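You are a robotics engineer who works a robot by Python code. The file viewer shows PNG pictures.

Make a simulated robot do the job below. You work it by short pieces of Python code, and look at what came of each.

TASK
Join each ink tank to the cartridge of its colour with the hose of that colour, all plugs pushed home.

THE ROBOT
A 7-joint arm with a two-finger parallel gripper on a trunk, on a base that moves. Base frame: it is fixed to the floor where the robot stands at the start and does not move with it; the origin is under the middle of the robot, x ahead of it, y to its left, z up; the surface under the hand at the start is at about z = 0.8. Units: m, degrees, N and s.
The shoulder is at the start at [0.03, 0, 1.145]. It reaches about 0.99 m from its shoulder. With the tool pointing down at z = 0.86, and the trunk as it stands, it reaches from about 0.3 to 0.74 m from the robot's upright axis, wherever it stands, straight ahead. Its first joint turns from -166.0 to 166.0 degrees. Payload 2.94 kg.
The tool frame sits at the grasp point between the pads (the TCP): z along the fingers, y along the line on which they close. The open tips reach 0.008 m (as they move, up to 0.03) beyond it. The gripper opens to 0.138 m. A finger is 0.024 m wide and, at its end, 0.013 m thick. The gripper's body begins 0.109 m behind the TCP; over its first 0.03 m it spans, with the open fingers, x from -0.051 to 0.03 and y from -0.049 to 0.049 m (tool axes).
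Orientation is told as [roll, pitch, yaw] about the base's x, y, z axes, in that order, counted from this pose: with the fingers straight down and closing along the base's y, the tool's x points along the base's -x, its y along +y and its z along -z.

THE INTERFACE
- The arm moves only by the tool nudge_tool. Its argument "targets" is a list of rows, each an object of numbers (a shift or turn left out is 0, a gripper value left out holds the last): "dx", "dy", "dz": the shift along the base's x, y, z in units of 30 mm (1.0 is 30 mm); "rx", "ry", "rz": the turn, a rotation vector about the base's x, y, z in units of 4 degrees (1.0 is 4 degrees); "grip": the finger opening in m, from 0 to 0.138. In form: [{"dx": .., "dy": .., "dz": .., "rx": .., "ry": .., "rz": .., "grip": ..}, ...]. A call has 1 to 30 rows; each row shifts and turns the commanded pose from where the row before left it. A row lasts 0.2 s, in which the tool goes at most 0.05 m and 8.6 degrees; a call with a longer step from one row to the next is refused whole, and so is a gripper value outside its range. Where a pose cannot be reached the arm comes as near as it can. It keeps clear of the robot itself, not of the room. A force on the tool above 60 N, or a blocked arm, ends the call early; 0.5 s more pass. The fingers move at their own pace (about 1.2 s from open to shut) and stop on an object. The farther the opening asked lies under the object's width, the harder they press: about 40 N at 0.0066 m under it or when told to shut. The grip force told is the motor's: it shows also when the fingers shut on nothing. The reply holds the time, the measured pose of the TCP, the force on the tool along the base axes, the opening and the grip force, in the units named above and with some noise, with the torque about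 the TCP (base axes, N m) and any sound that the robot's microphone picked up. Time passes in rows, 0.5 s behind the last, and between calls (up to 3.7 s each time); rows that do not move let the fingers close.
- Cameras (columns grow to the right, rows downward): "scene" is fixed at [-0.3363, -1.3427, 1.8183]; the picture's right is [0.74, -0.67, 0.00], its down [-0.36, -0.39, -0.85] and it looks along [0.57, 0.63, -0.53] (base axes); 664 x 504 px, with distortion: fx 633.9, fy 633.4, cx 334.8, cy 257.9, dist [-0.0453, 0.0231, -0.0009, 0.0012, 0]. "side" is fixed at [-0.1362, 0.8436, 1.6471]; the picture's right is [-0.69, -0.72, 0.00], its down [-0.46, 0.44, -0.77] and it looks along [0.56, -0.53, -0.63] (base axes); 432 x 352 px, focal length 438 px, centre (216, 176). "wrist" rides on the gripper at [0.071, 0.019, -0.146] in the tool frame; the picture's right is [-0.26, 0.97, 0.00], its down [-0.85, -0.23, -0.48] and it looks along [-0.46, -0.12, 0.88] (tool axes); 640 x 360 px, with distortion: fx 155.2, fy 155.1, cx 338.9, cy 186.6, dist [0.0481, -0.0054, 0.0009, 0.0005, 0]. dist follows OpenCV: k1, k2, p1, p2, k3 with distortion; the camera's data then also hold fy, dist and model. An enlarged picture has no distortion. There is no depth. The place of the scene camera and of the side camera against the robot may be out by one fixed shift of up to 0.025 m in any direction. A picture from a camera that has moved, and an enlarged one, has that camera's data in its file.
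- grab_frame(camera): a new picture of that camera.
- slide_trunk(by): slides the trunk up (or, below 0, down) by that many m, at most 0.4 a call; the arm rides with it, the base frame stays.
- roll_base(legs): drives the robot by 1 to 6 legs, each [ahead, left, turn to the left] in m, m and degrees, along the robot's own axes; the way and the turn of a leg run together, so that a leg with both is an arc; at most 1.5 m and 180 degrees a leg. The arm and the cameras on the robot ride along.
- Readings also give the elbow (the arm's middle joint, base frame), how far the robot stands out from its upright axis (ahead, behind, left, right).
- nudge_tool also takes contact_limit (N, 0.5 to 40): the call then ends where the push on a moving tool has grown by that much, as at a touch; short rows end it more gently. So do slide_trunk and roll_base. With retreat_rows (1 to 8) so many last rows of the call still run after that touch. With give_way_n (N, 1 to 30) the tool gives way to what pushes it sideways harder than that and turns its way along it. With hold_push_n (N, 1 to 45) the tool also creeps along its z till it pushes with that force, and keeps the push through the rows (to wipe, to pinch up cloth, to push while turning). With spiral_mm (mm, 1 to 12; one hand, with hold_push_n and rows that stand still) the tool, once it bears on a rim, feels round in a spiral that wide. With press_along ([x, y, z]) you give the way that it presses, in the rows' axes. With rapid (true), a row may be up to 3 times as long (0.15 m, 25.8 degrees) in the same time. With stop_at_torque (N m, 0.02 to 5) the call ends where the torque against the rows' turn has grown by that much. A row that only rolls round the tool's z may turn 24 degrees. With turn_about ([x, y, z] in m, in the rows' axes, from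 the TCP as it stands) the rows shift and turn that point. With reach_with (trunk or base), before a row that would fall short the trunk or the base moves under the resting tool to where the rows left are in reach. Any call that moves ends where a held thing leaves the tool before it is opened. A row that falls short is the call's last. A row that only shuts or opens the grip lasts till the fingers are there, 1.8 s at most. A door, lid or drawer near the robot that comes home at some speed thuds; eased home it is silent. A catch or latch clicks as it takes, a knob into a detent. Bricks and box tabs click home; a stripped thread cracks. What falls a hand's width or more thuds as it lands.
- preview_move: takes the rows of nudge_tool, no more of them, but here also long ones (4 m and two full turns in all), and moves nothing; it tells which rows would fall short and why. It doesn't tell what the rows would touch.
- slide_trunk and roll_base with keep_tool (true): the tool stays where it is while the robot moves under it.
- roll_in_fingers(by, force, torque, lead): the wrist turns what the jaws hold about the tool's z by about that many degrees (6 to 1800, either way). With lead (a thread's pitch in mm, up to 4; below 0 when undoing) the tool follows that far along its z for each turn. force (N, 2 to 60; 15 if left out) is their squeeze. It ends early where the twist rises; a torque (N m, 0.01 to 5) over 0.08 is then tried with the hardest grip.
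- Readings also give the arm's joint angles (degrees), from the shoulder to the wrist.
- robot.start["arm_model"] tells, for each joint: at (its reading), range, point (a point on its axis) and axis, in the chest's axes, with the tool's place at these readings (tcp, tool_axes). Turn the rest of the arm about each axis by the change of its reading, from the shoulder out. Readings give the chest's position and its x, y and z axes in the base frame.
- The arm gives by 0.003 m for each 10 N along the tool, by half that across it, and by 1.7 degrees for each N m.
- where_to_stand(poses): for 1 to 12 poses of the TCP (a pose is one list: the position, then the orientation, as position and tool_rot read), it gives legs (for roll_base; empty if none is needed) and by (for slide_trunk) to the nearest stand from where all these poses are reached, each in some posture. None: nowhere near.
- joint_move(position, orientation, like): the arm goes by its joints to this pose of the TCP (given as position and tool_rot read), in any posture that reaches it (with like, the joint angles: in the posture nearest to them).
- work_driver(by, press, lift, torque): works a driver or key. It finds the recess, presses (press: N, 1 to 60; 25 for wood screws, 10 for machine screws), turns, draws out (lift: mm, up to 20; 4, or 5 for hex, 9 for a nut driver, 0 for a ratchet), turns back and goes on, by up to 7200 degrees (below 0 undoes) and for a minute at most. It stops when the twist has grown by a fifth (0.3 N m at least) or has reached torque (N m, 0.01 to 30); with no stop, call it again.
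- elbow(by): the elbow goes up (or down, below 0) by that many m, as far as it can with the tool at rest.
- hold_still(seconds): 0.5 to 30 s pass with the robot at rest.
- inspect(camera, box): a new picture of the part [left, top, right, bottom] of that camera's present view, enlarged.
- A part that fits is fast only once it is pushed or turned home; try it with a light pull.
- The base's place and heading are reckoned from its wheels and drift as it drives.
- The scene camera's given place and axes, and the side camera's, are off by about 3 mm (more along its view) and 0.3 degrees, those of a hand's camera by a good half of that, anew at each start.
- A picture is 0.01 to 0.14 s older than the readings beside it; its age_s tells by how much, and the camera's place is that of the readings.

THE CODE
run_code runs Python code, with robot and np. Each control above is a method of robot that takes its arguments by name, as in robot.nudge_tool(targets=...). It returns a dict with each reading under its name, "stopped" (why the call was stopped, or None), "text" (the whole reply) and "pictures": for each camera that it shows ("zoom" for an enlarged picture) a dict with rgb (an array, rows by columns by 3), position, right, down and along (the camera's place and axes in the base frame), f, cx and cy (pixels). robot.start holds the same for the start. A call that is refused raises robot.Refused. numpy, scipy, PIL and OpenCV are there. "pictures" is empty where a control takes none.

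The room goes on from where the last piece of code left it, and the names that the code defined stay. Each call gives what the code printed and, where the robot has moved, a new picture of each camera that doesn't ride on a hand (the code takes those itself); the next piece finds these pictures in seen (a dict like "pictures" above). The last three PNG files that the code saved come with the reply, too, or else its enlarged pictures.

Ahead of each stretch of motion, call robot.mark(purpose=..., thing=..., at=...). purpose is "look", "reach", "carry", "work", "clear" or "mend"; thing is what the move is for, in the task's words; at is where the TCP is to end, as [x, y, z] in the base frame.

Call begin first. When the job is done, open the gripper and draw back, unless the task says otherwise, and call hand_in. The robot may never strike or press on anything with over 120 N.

Request:
begin()

```text
The code runs in /workdir/runs/start0.
t: 0.0
position: [0.3002, -0.1869, 1.1156]
tool_rot: [-0.1, 0.0, -0.1]
force: [-0.7, 0.3, 0.6]
torque: [0.0, 0.01, -0.03]
width: 0.1381
grip_force: 0.1
joint angles: [30.2, -5.7, -4.4, 121.2, -0.5, 64.5, -34.4]
elbow: [0.024, 0.0015, 1.5086]
trunk travel left (down, up): [-0.365, 0.088]
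robot x, y, heading: [0.0025, 0.0009, 0.1]
stands out: [0.351, 0.283, 0.283, 0.283]
chest position: [0.0011, 0.0006, 1.1447]
chest axes: [[1.0, 0.0, 0.0], [0.0, 1.0, 0.0], [0.0, 0.0, 1.0]]
at 0 s; pictures: scene, side
```

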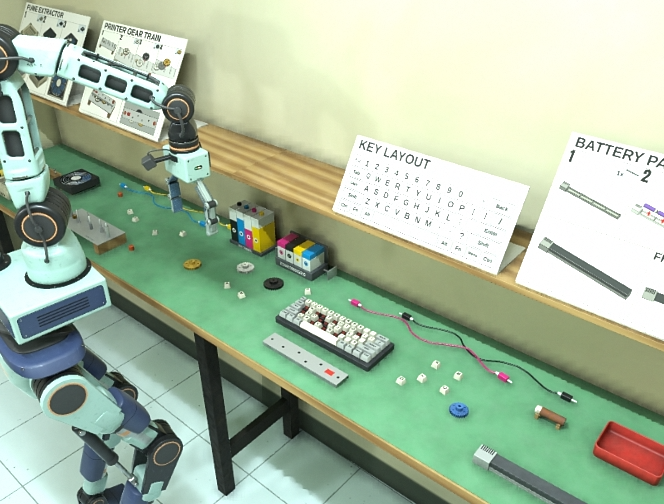

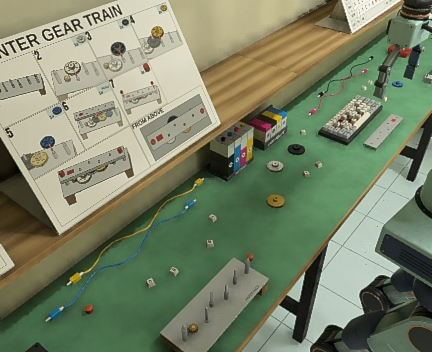

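```python
print(robot.start.keys())
print(robot.start['text'])
print(robot.start['arm_model'])
from PIL import Image
def sv(p,n): Image.fromarray(p['rgb']).save(n)
r=robot.inspect(camera='scene',box=[215,185,345,295]); z=r['pictures']['zoom']; print({k:v for k,v in z.items() if k!='rgb'}, z['rgb'].shape); sv(z,'a.png')
r=robot.inspect(camera='side',box=[200,95,300,190]); z=r['pictures']['zoom']; sv(z,'b.png')
r=robot.grab_frame(camera='wrist'); z=r['pictures']['wrist']; print({k:v for k,v in z.items() if k!='rgb'}); sv(z,'c.png')
```

```text
dict_keys(['stopped', 'text', 't', 'position', 'tool_rot', 'force', 'torque', 'width', 'grip_force', 'joint angles', 'elbow', 'trunk travel left (down, up)', 'robot x, y, heading', 'stands out', 'chest position', 'chest axes', 'pictures', 'arm_model'])
t: 0.0
position: [0.3002, -0.1869, 1.1156]
tool_rot: [-0.1, 0.0, -0.1]
force: [-0.7, 0.3, 0.6]
torque: [0.0, 0.01, -0.03]
width: 0.1381
grip_force: 0.1
joint angles: [30.2, -5.7, -4.4, 121.2, -0.5, 64.5, -34.4]
elbow: [0.024, 0.0015, 1.5086]
trunk travel left (down, up): [-0.365, 0.088]
robot x, y, heading: [0.0025, 0.0009, 0.1]
stands out: [0.351, 0.283, 0.283, 0.283]
chest position: [0.0011, 0.0006, 1.1447]
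chest axes: [[1.0, 0.0, 0.0], [0.0, 1.0, 0.0], [0.0, 0.0, 1.0]]
{'at': [30.21, -5.72, -4.44, 121.23, -0.49, 64.48, -34.42], 'range': [[-164.0, 164.0], [-84.0, 118.0], [-147.0, 147.0], [2.0, 147.0], [-164.0, 164.0], [-115.0, 115.0], [-172.0, 172.0]], 'point': [[0.03, 0.0, -0.14], [0.03, 0.0, 0.0], [0.0207, 0.0054, 0.1075], [0.027, -0.0013, 0.3616], [0.1223, -0.067, 0.3442], [0.2995, -0.1884, 0.2417], [0.2995, -0.1884, 0.1717]], 'axis': [[0.0, 0.0, -1.0], [0.5032, 0.8642, 0.0], [-0.0862, 0.0502, 0.995], [0.5683, 0.8228, 0.0077], [0.7444, -0.5101, -0.4308], [0.5653, 0.8249, 0.0], [0.0001, 0.0, -1.0]], 'slides': [False, False, False, False, False, False, False], 'tcp': [0.2995, -0.1884, -0.0303], 'tool_axes': [[-1.0, 0.0, -0.0001], [0.0, 1.0, 0.0], [0.0001, 0.0, -1.0]]}
{'position': array([-0.3363, -1.3427,  1.8183]), 'right': array([ 0.7398, -0.6729,  0.    ]), 'down': array([-0.3586, -0.3943, -0.8461]), 'along': array([ 0.5693,  0.6259, -0.533 ]), 'f': 2896.8, 'cx': 583.0, 'cy': 334.0, 'age_s': 0.088} (504, 664, 3)
{'position': array([ 0.2272, -0.1694,  1.2603]), 'right': array([ 0.2633,  0.9647, -0.0014]), 'down': array([ 0.8492, -0.2311,  0.4748]), 'along': array([ 0.4577, -0.1262, -0.8801]), 'f': 155.2, 'cx': 338.9, 'cy': 186.6, 'fy': 155.1, 'dist': array([ 0.0481, -0.0054,  0.0009,  0.0005,  0.    ]), 'model': 'radial', 'age_s': 0.082}
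at 0 s; pictures: a.png, b.png, c.png
```

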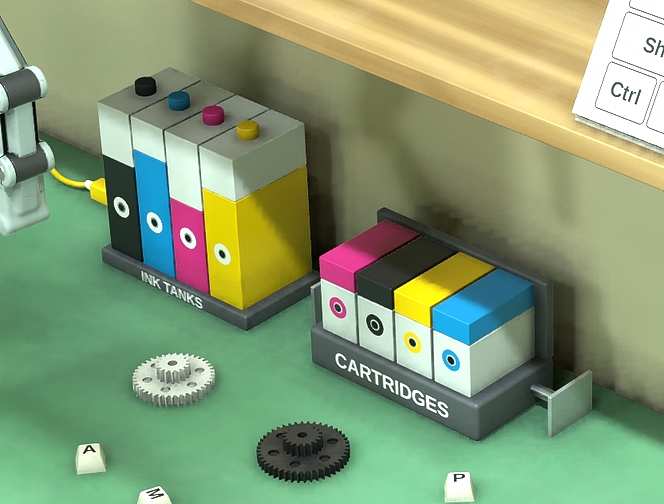

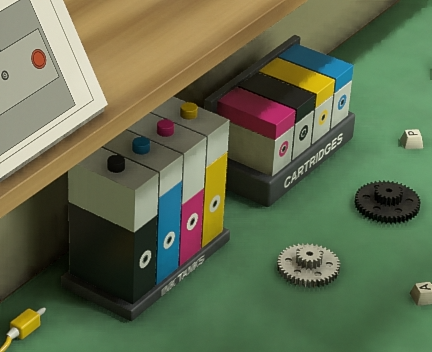

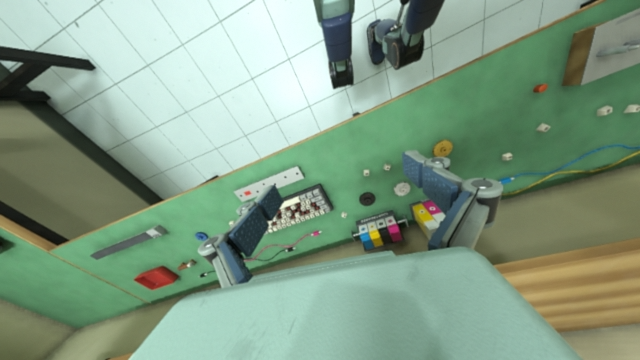

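```python
Z={}
def zoom(cam,box,name):
    r=robot.inspect(camera=cam,box=box); z=r['pictures']['zoom']; Z[name]=z; sv(z,name+'.png'); return z
zoom('scene',[335,280,445,363],'a')
zoom('scene',[480,345,590,428],'b')
zoom('side',[30,165,215,330],'c')
```

```text
at 0 s; pictures: a.png, b.png, c.png
```

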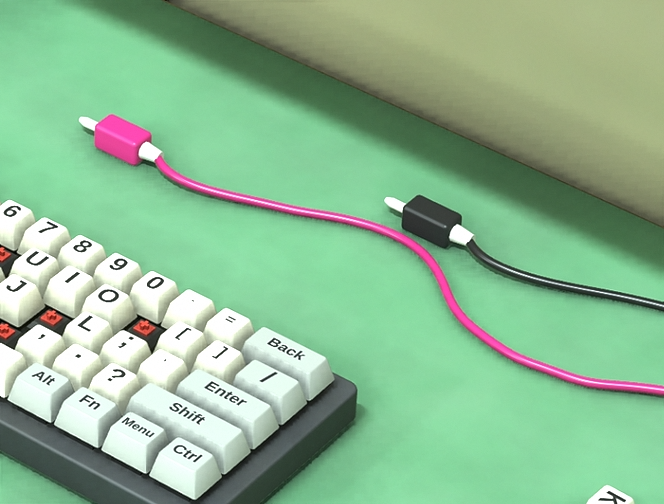

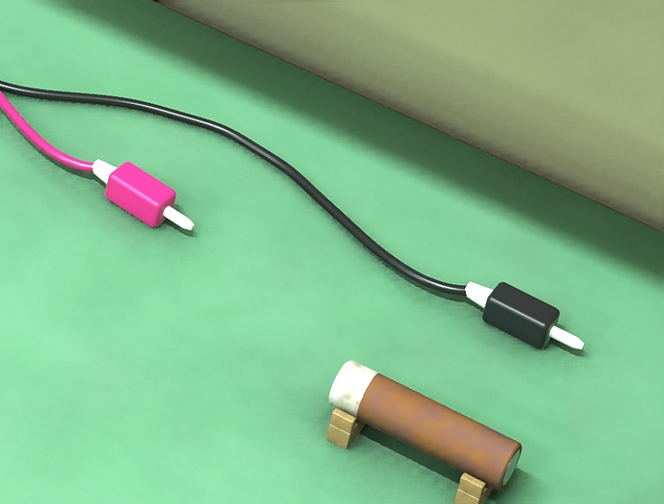

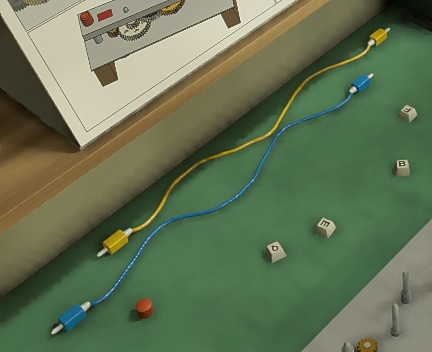

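```python
import cv2
from scipy.spatial.transform import Rotation as Rot
from scipy.optimize import least_squares
np.set_printoptions(precision=4,suppress=True,linewidth=160)
def axes(p):
    M=np.array([p['right'],p['down'],p['along']],float).T
    U,S,Vt=np.linalg.svd(M); return U@Vt
def ray(p,u,v):
    fx=p['f']; fy=p.get('fy',fx)
    if p.get('dist') is not None:
        K=np.array([[fx,0,p['cx']],[0,fy,p['cy']],[0,0,1.]])
        x,y=cv2.undistortPointsIter(np.array([[[u,v]]],float),K,np.array(p['dist'],float),None,None,(3,100,1e-9))[0,0]
    else: x=(u-p['cx'])/fx; y=(v-p['cy'])/fy
    d=axes(p)@np.array([x,y,1.]); return np.array(p['position'],float),d/np.linalg.norm(d)
def proj(p,X):
    X=np.atleast_2d(np.array(X,float)); c=(X-np.array(p['position']))@axes(p)
    fx=p['f']; fy=p.get('fy',fx); x=c[:,0]/c[:,2]; y=c[:,1]/c[:,2]
    if p.get('dist') is not None:
        k1,k2,p1,p2,k3=p['dist']; r2=x*x+y*y; s=1+k1*r2+k2*r2*r2+k3*r2**3
        x,y=x*s+2*p1*x*y+p2*(r2+2*x*x), y*s+p1*(r2+2*y*y)+2*p2*x*y
    return np.squeeze(np.c_[fx*x+p['cx'],fy*y+p['cy']])
def tri(obs):
    A=np.zeros((3,3));b=np.zeros(3);rs=[]
    for p,u,v in obs:
        o,d=ray(p,u,v); M=np.eye(3)-np.outer(d,d); A+=M;b+=M@o; rs.append((o,M))
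    X=np.linalg.solve(A,b); return X,[round(float(np.linalg.norm(M@(X-o))),4) for o,M in rs]
def onz(p,u,v,z):
    o,d=ray(p,u,v); return o+d*(z-o[2])/d[2]
def big(p,name,s=2,box=None):
    im=Image.fromarray(p['rgb'])
    if box: im=im.crop(box)
    im.resize((int(im.width*s),int(im.height*s)),Image.BICUBIC).save(name)
def zoom(cam,box,name,s=1):
    r=robot.inspect(camera=cam,box=box); z=r['pictures']['zoom']; Z[name]=z; big(z,name+'.png',s); return z
zoom('scene',[222,200,332,284],'sc_ports',2)
zoom('side',[212,112,292,178],'si_ports',3)
zoom('wrist',[345,175,460,262],'w_ports',2)
for k in ['sc_ports','si_ports','w_ports']: print(Z[k]['rgb'].shape,{a:b for a,b in Z[k].items() if a!='rgb'})
```

```text
(504, 664, 3) {'position': array([-0.3363, -1.3427,  1.8183]), 'right': array([ 0.7398, -0.6729,  0.    ]), 'down': array([-0.3586, -0.3943, -0.8461]), 'along': array([ 0.5693,  0.6259, -0.533 ]), 'f': 3794.7, 'cx': 678.7, 'cy': 347.5, 'age_s': 0.088}
(352, 432, 3) {'position': array([-0.1362,  0.8436,  1.6471]), 'right': array([-0.6895, -0.7243,  0.    ]), 'down': array([-0.4591,  0.437 , -0.7735]), 'along': array([ 0.5602, -0.5333, -0.6339]), 'f': 2335.3, 'cx': 24.0, 'cy': 341.3, 'age_s': 0.07}
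(358, 640, 3) {'position': array([ 0.2272, -0.1694,  1.2603]), 'right': array([ 0.2633,  0.9647, -0.0014]), 'down': array([ 0.8492, -0.2311,  0.4748]), 'along': array([ 0.4577, -0.1262, -0.8801]), 'f': 646.2, 'cx': 61.9, 'cy': 48.1, 'age_s': 0.082}
at 0 s; pictures: sc_ports.png, si_ports.png, w_ports.png
```

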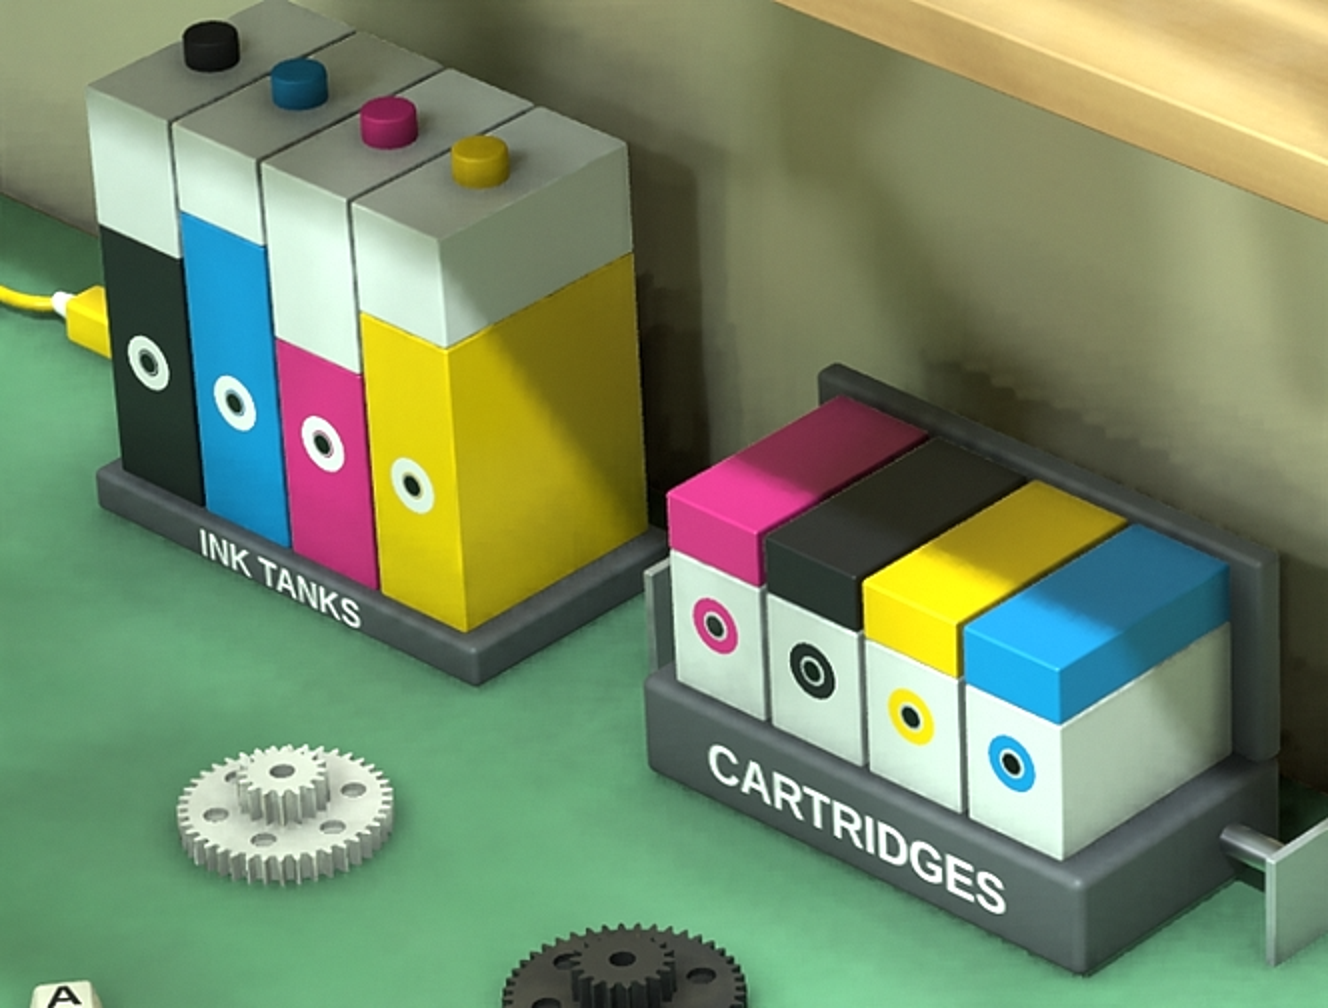

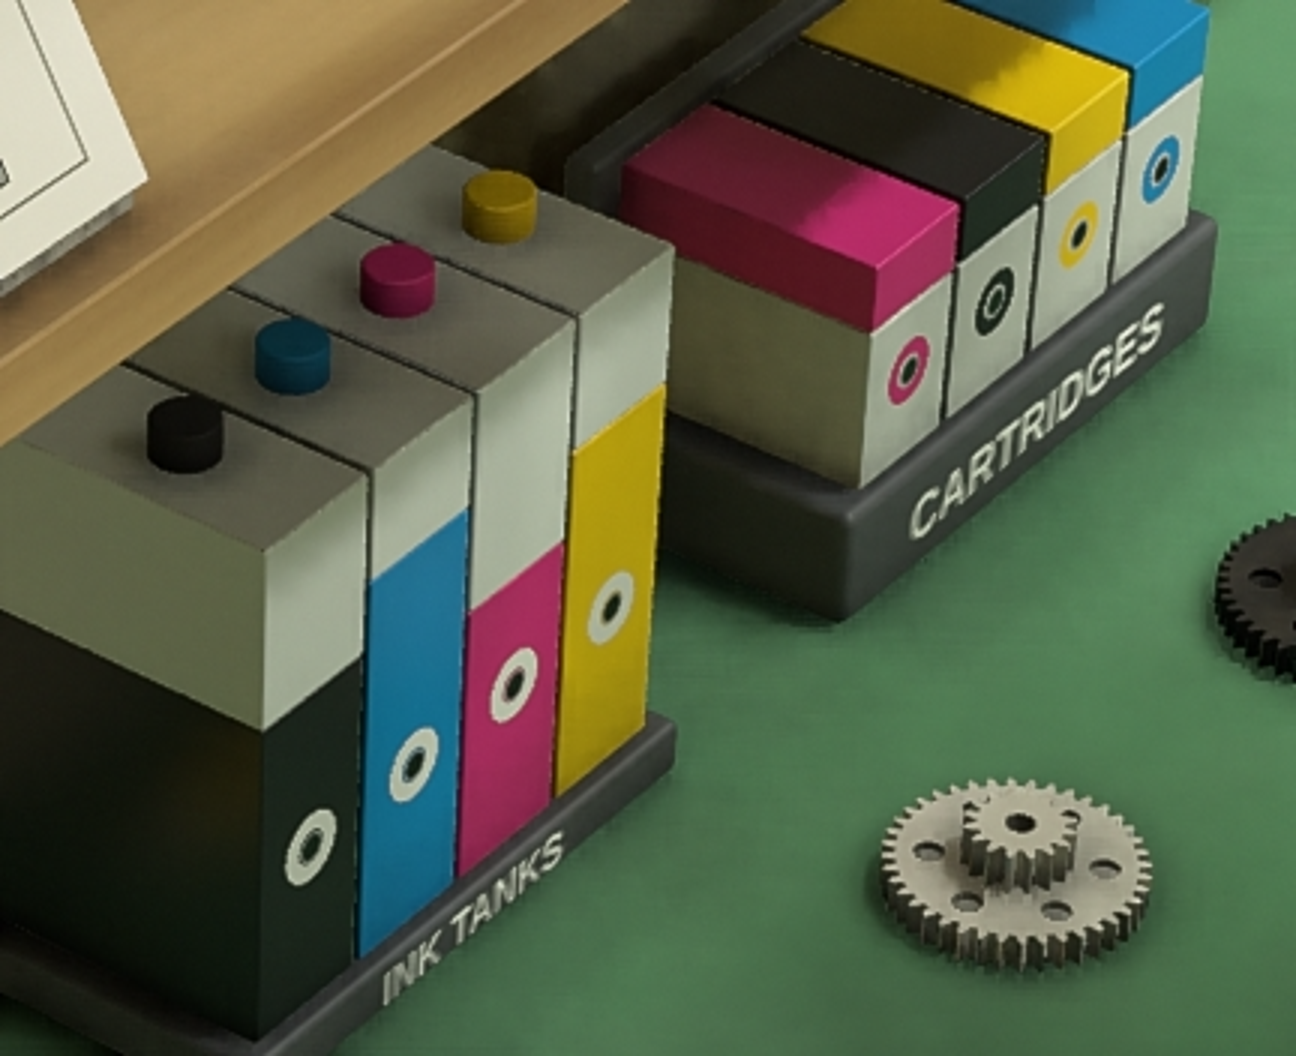

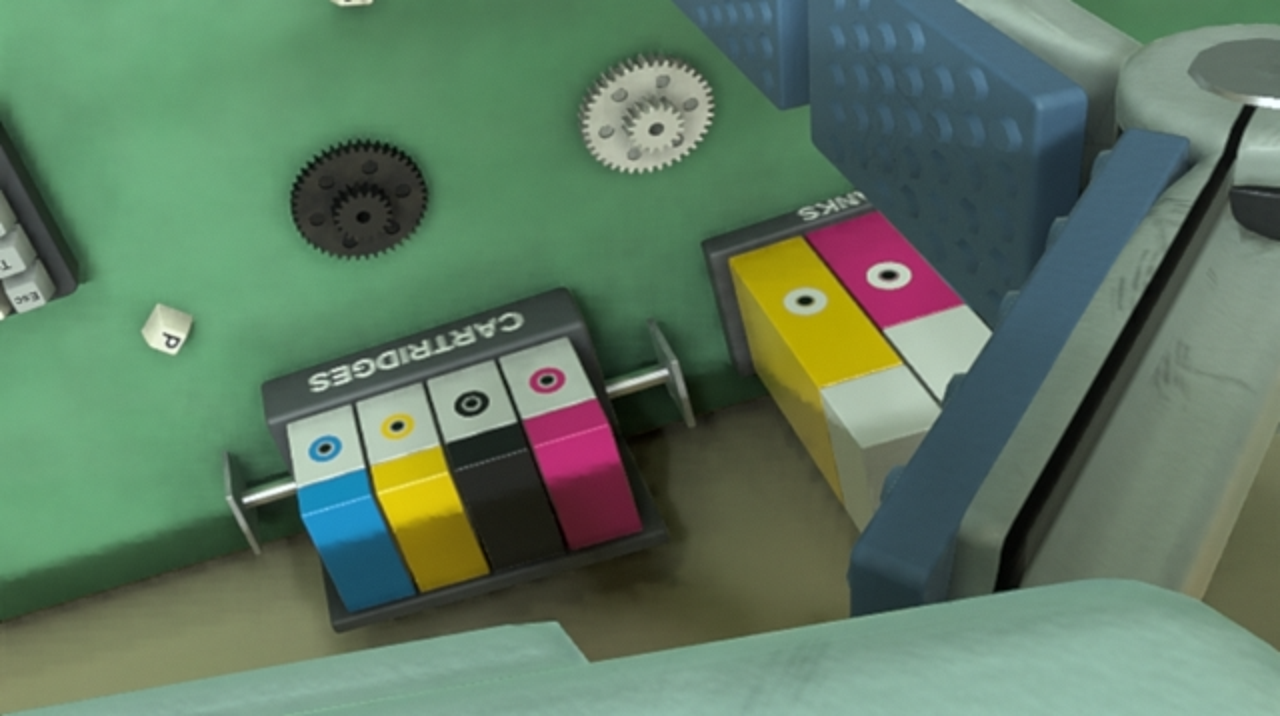

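```python
sc={'Tk':(148,362),'Tc':(234,402),'Tm':(322,443),'Ty':(412,485),'Cm':(715,625),'Ck':(812,670),'Cy':(911,716),'Cc':(1011,763),'gw':(282,771),'gb':(622,958)}
si={'Tk':(310,847),'Tc':(413,765),'Tm':(513,685),'Ty':(611,608),'Cm':(908,370),'Ck':(994,301),'Cy':(1078,234),'Cc':(1160,169),'gw':(1020,823)}
wr={'Tm':(888,275),'Ty':(805,301),'Cm':(547,380),'Ck':(471,403),'Cy':(397,426),'Cc':(324,448),'gw':(656,129),'gb':(363,216)}
for k in sc:
    o1=(Z['sc_ports'],sc[k][0]/2,sc[k][1]/2)
    out=[k]
    if k in si: o2=(Z['si_ports'],si[k][0]/3,si[k][1]/3); X,e=tri([o1,o2]); out+=['sc+si',X,e]
    if k in wr:
        o3=(Z['w_ports'],wr[k][0]/2,wr[k][1]/2); out+=['sc+w',*tri([o1,o3])]
        if k in si:
            o,d=ray(*o3); v=X-o; out+=['miss',v-d*(v@d)]
    print(*out)
# corners
def t2(a,b): return tri([(Z['sc_ports'],a[0]/2,a[1]/2),(Z['si_ports'],b[0]/3,b[1]/3)])
print('tank top FL',t2((88,88),(266,551)))
print('tank top FR',t2((441,238),(673,243)))
print('cart top FL',t2((668,493),(877,265)))
print('cart top FR',t2((1059,670),(1208,5)))
print('cart base FL bottom',t2((648,766),(843,620)))
print('tank base FR bottom',t2((477,686),(676,765)))
zoom('scene',[135,130,245,240],'sc_hand',2)
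zoom('side',[360,20,432,110],'si_hand',2)
zoom('wrist',[170,120,520,317],'w_hand',2)
```

```text
Tk sc+si [0.5691 0.1119 0.8571] [0.0001, 0.0001]
Tc sc+si [0.5735 0.0803 0.857 ] [0.0001, 0.0001]
Tm sc+si [0.578  0.0486 0.857 ] [0.0001, 0.0001] sc+w [0.5646 0.0229 0.8775] [0.0043, 0.0043] miss [-0.0097  0.0147 -0.0012]
Ty sc+si [0.5824 0.0168 0.8568] [0.0002, 0.0002] sc+w [ 0.571  -0.0052  0.8752] [0.0042, 0.0042] miss [-0.009   0.014  -0.0021]
Cm sc+si [ 0.597  -0.0861  0.8568] [0.0003, 0.0003] sc+w [ 0.5896 -0.0999  0.8699] [0.0036, 0.0036] miss [-0.0063  0.0118 -0.0038]
Ck sc+si [ 0.6015 -0.1178  0.8567] [0.0003, 0.0003] sc+w [ 0.595  -0.1297  0.8686] [0.0034, 0.0034] miss [-0.0055  0.011  -0.0041]
Cy sc+si [ 0.606  -0.1495  0.8566] [0.0003, 0.0003] sc+w [ 0.6005 -0.1597  0.8673] [0.0033, 0.0033] miss [-0.005   0.0101 -0.0045]
Cc sc+si [ 0.6103 -0.1811  0.8566] [0.0003, 0.0003] sc+w [ 0.6055 -0.1901  0.8664] [0.0031, 0.0031] miss [-0.0044  0.0094 -0.0048]
gw sc+si [ 0.5109 -0.0241  0.8228] [0.0001, 0.0001] sc+w [ 0.506  -0.0405  0.8378] [0.0059, 0.0059] miss [-0.0102  0.0127 -0.0031]
gb sc+w [ 0.5201 -0.1532  0.8332] [0.0049, 0.0049]
tank top FL (array([0.5683, 0.1259, 0.9308]), [0.0, 0.0])
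tank top FR (array([0.5859, 0.0016, 0.9315]), [0.0004, 0.0004])
cart top FL (array([ 0.5958, -0.072 ,  0.8884]), [0.0, 0.0])
cart top FR (array([ 0.6135, -0.196 ,  0.8882]), [0.0001, 0.0001])
cart base FL bottom (array([ 0.5906, -0.0643,  0.8089]), [0.0002, 0.0002])
tank base FR bottom (array([ 0.5822, -0.0051,  0.8079]), [0.0004, 0.0004])
at 0 s; pictures: sc_hand.png, si_hand.png, w_hand.png
```

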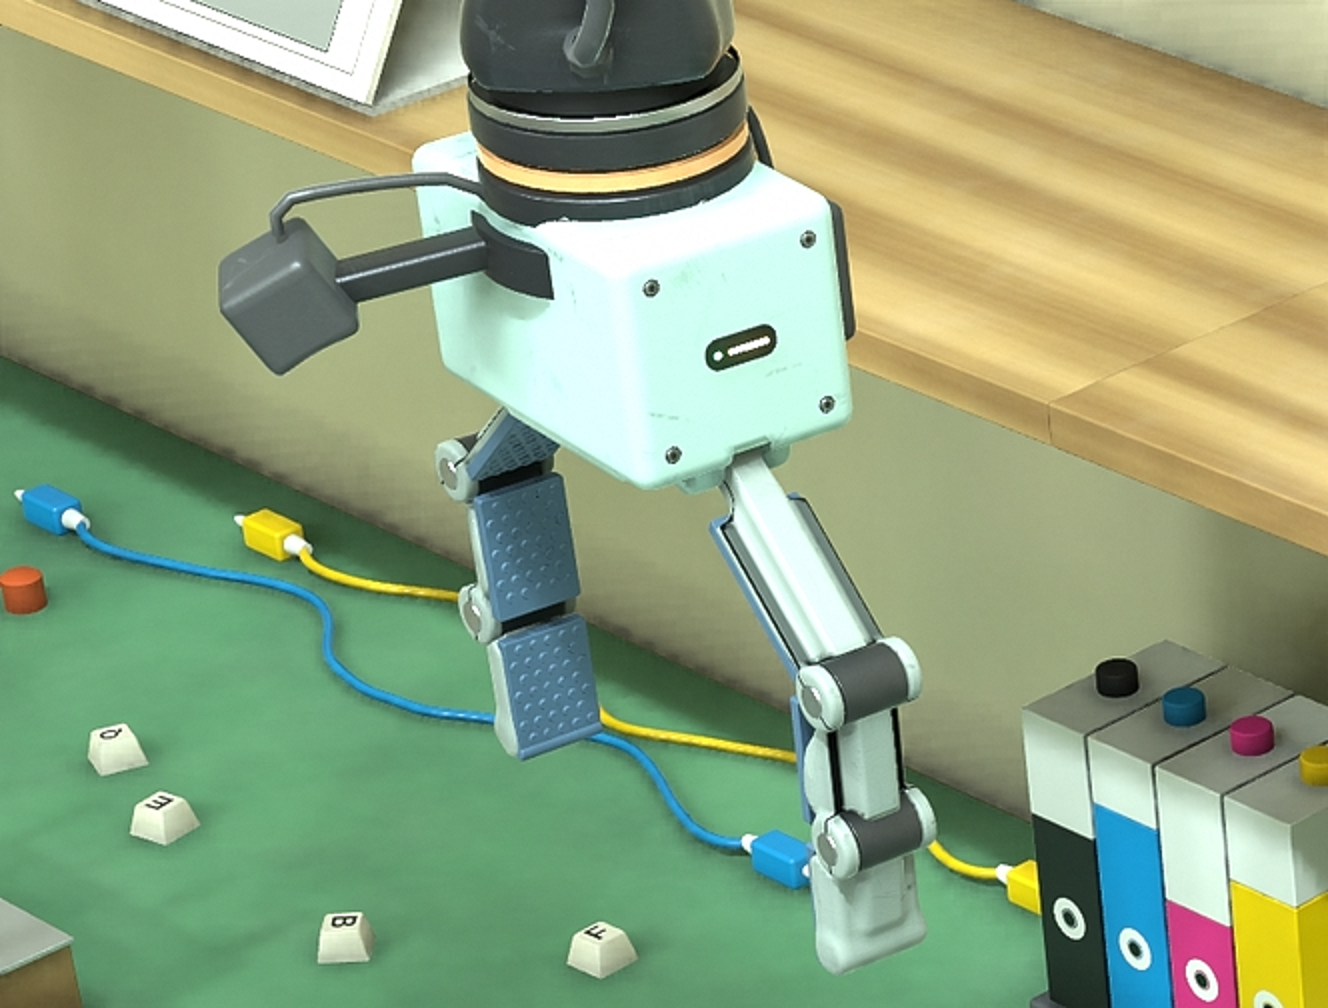

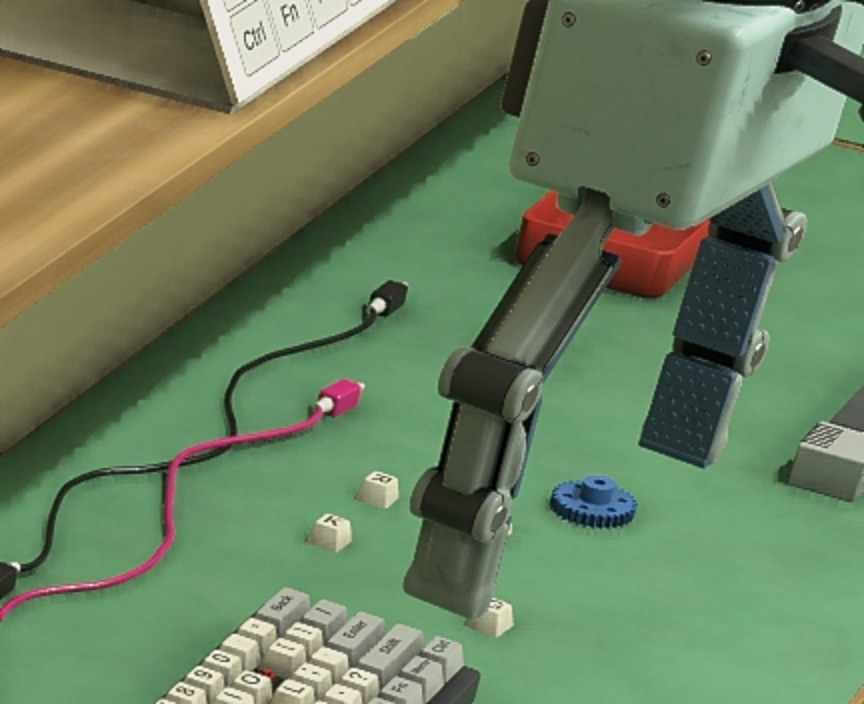

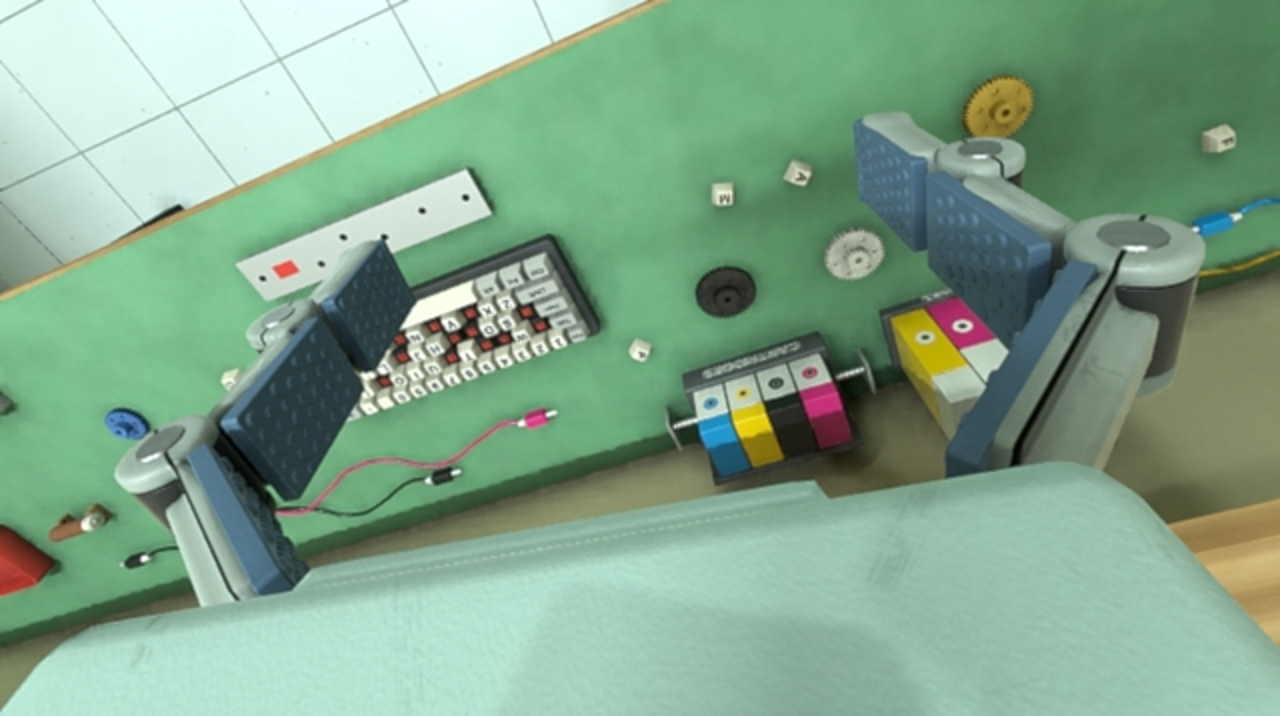

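```python
R0=np.diag([-1.,1,-1])
def Rtool(rpy): return Rot.from_euler('xyz',rpy,degrees=True).as_matrix()@R0
P=np.array(robot.start['position']); R=Rtool(robot.start['tool_rot'])
P=np.array([0.3004,-0.1874,1.115])
def res(x):
    s=x[:3]; out=[]
    for nm,pts in (('sc_hand',[((0.012,0.069,0.008),(523,759)),((-0.012,0.069,0.008),(601,727))]),('si_hand',[((-0.012,-0.069,0.008),(640,444)),((0.012,-0.069,0.008),(706,467))])):
        for t,uv in pts: out+=list(proj(Z[nm],P+R@np.array(t)+s)-np.array(uv)/2)
    return np.array(out)
f=least_squares(res,np.zeros(3)); print(f.x,f.fun)
for t in [(0.012,0.069,0.008),(-0.012,0.069,0.008),(0.012,-0.069,0.008),(-0.012,-0.069,0.008)]: print(proj(Z['w_hand'],P+R@np.array(t))*2)
zoom('side',[160,165,232,224],'si_L1',3)
zoom('side',[30,265,102,324],'si_L2',3)
zoom('side',[295,50,380,120],'si_R',3)
```

```text
[-0.0189  0.0052  0.0076] [-1.2311 -0.203   0.5381  1.1895 -0.5194 -0.8699 -0.3023 -0.4732]
[862.3525 125.9629]
[868.1373 204.0862]
[395.7878 243.4906]
[428.7939 307.3932]
at 0 s; pictures: si_L1.png, si_L2.png, si_R.png
```

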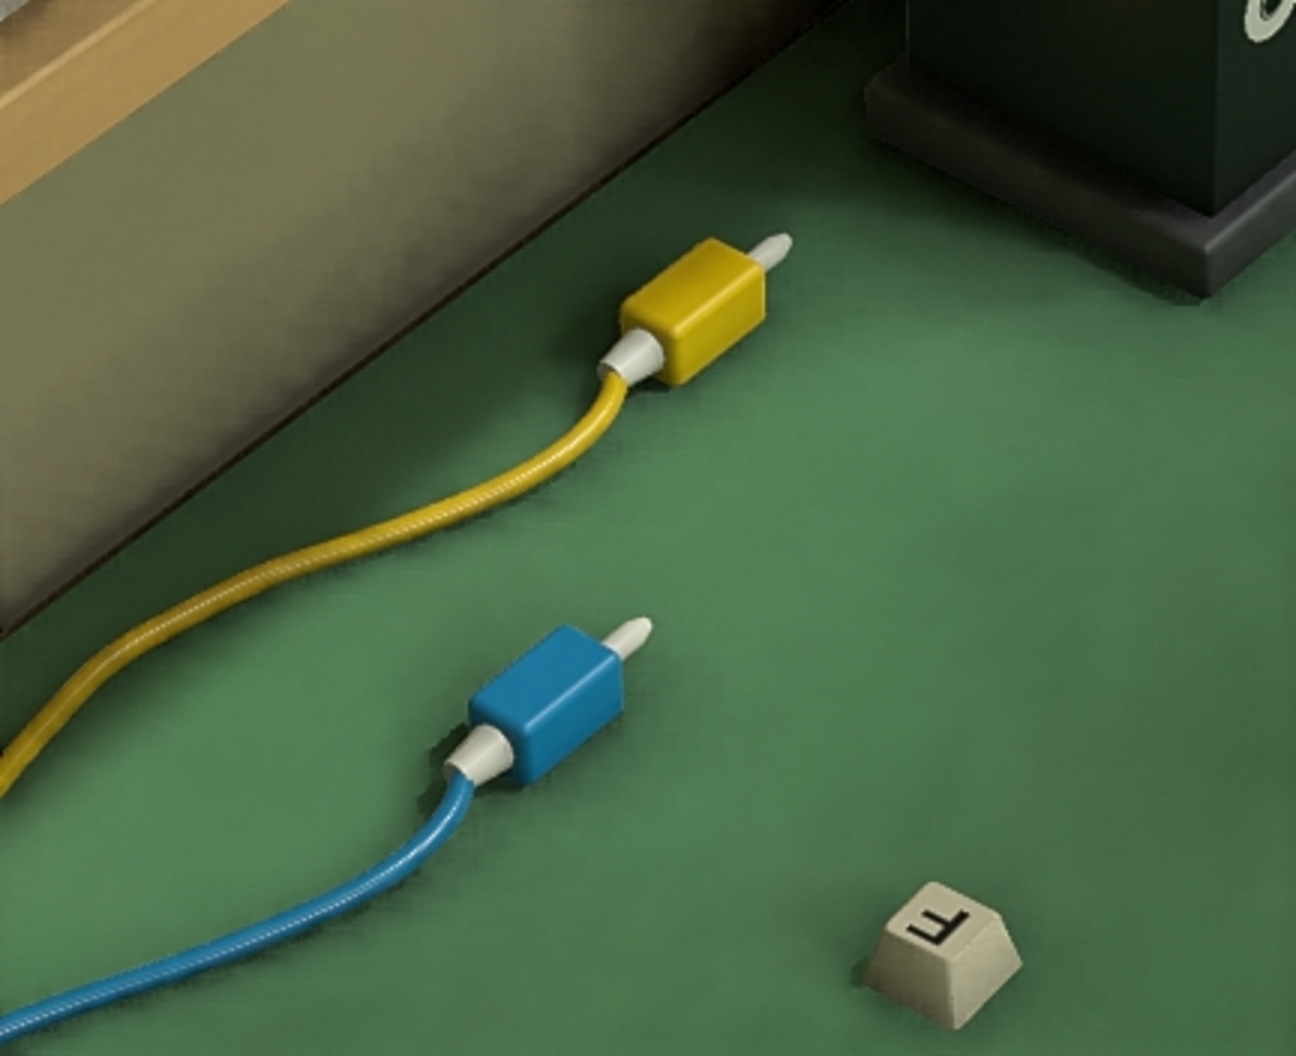

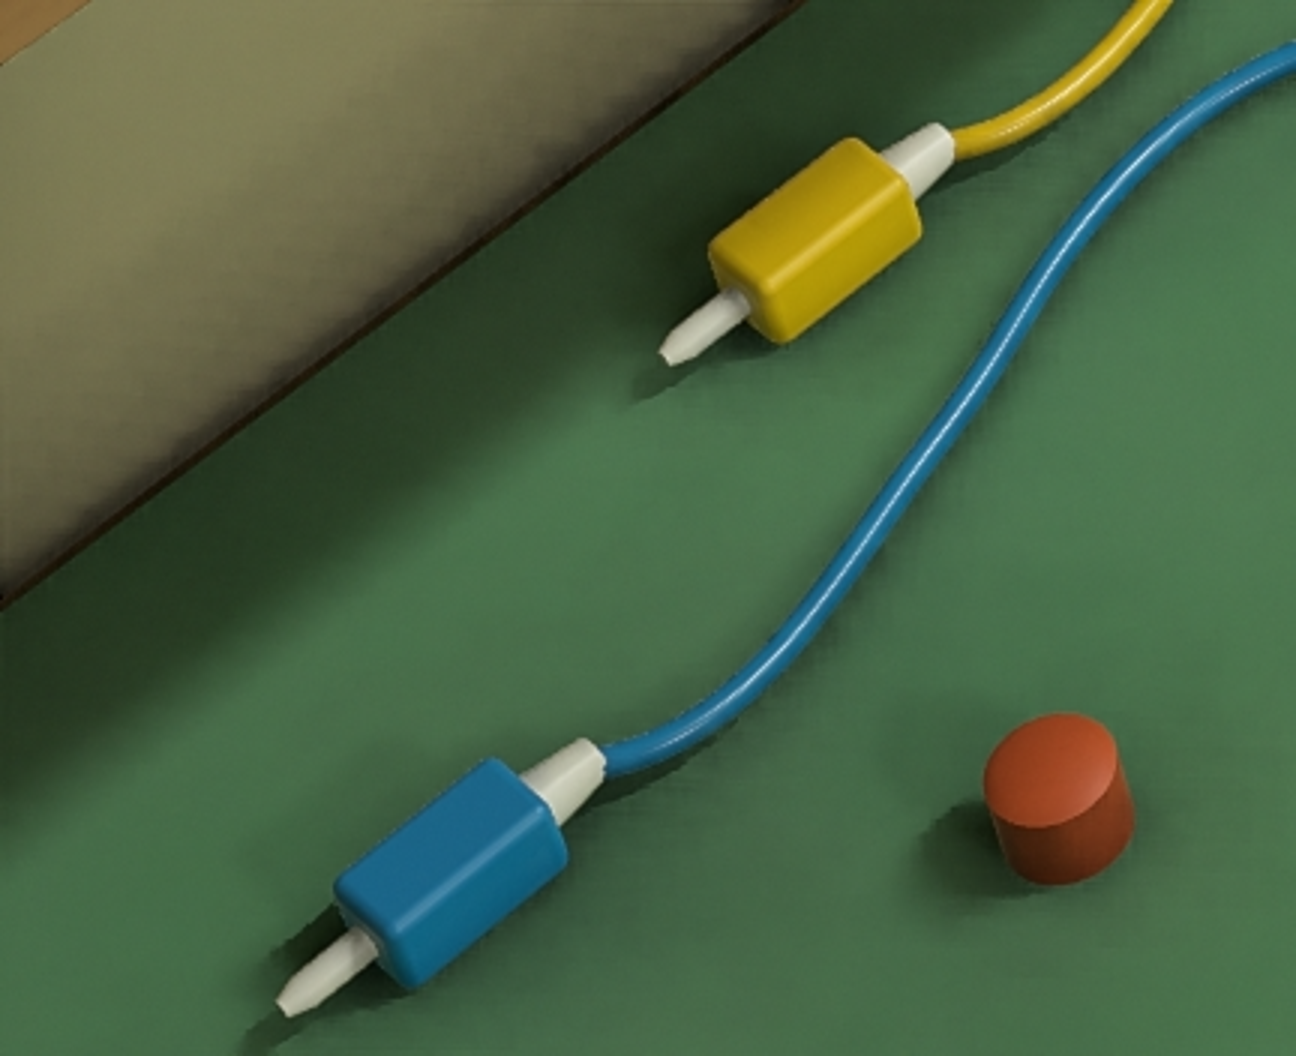

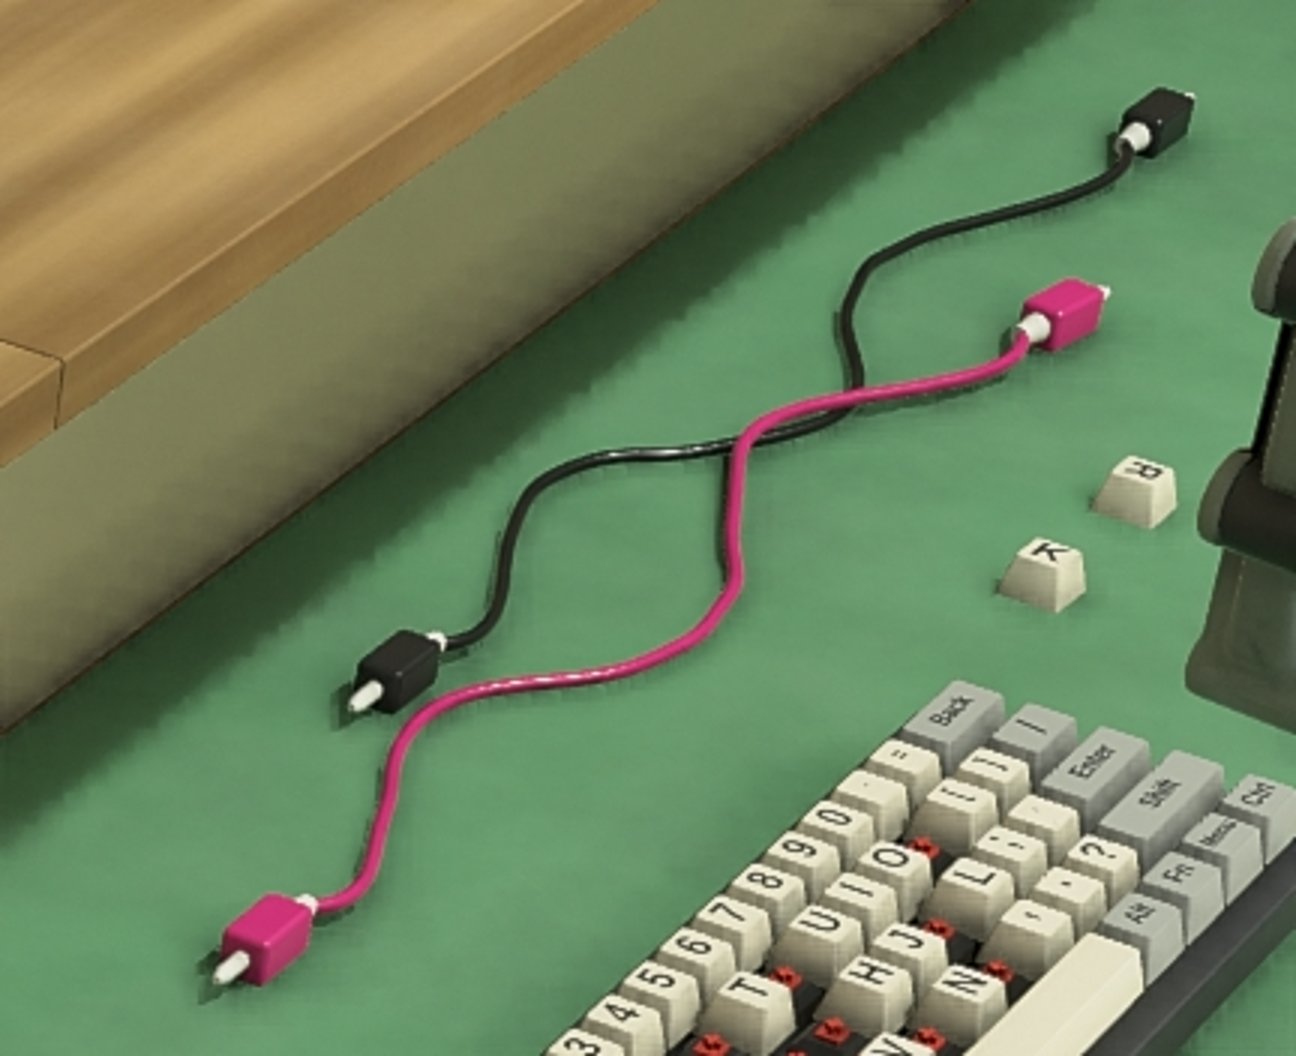

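```python
zoom('scene',[335,280,445,363],'sc_R1',2)
zoom('scene',[480,345,590,428],'sc_R2',2)
zoom('wrist',[470,70,640,220],'w_L',2)
```

```text
at 0 s; pictures: sc_R1.png, sc_R2.png, w_L.png
```

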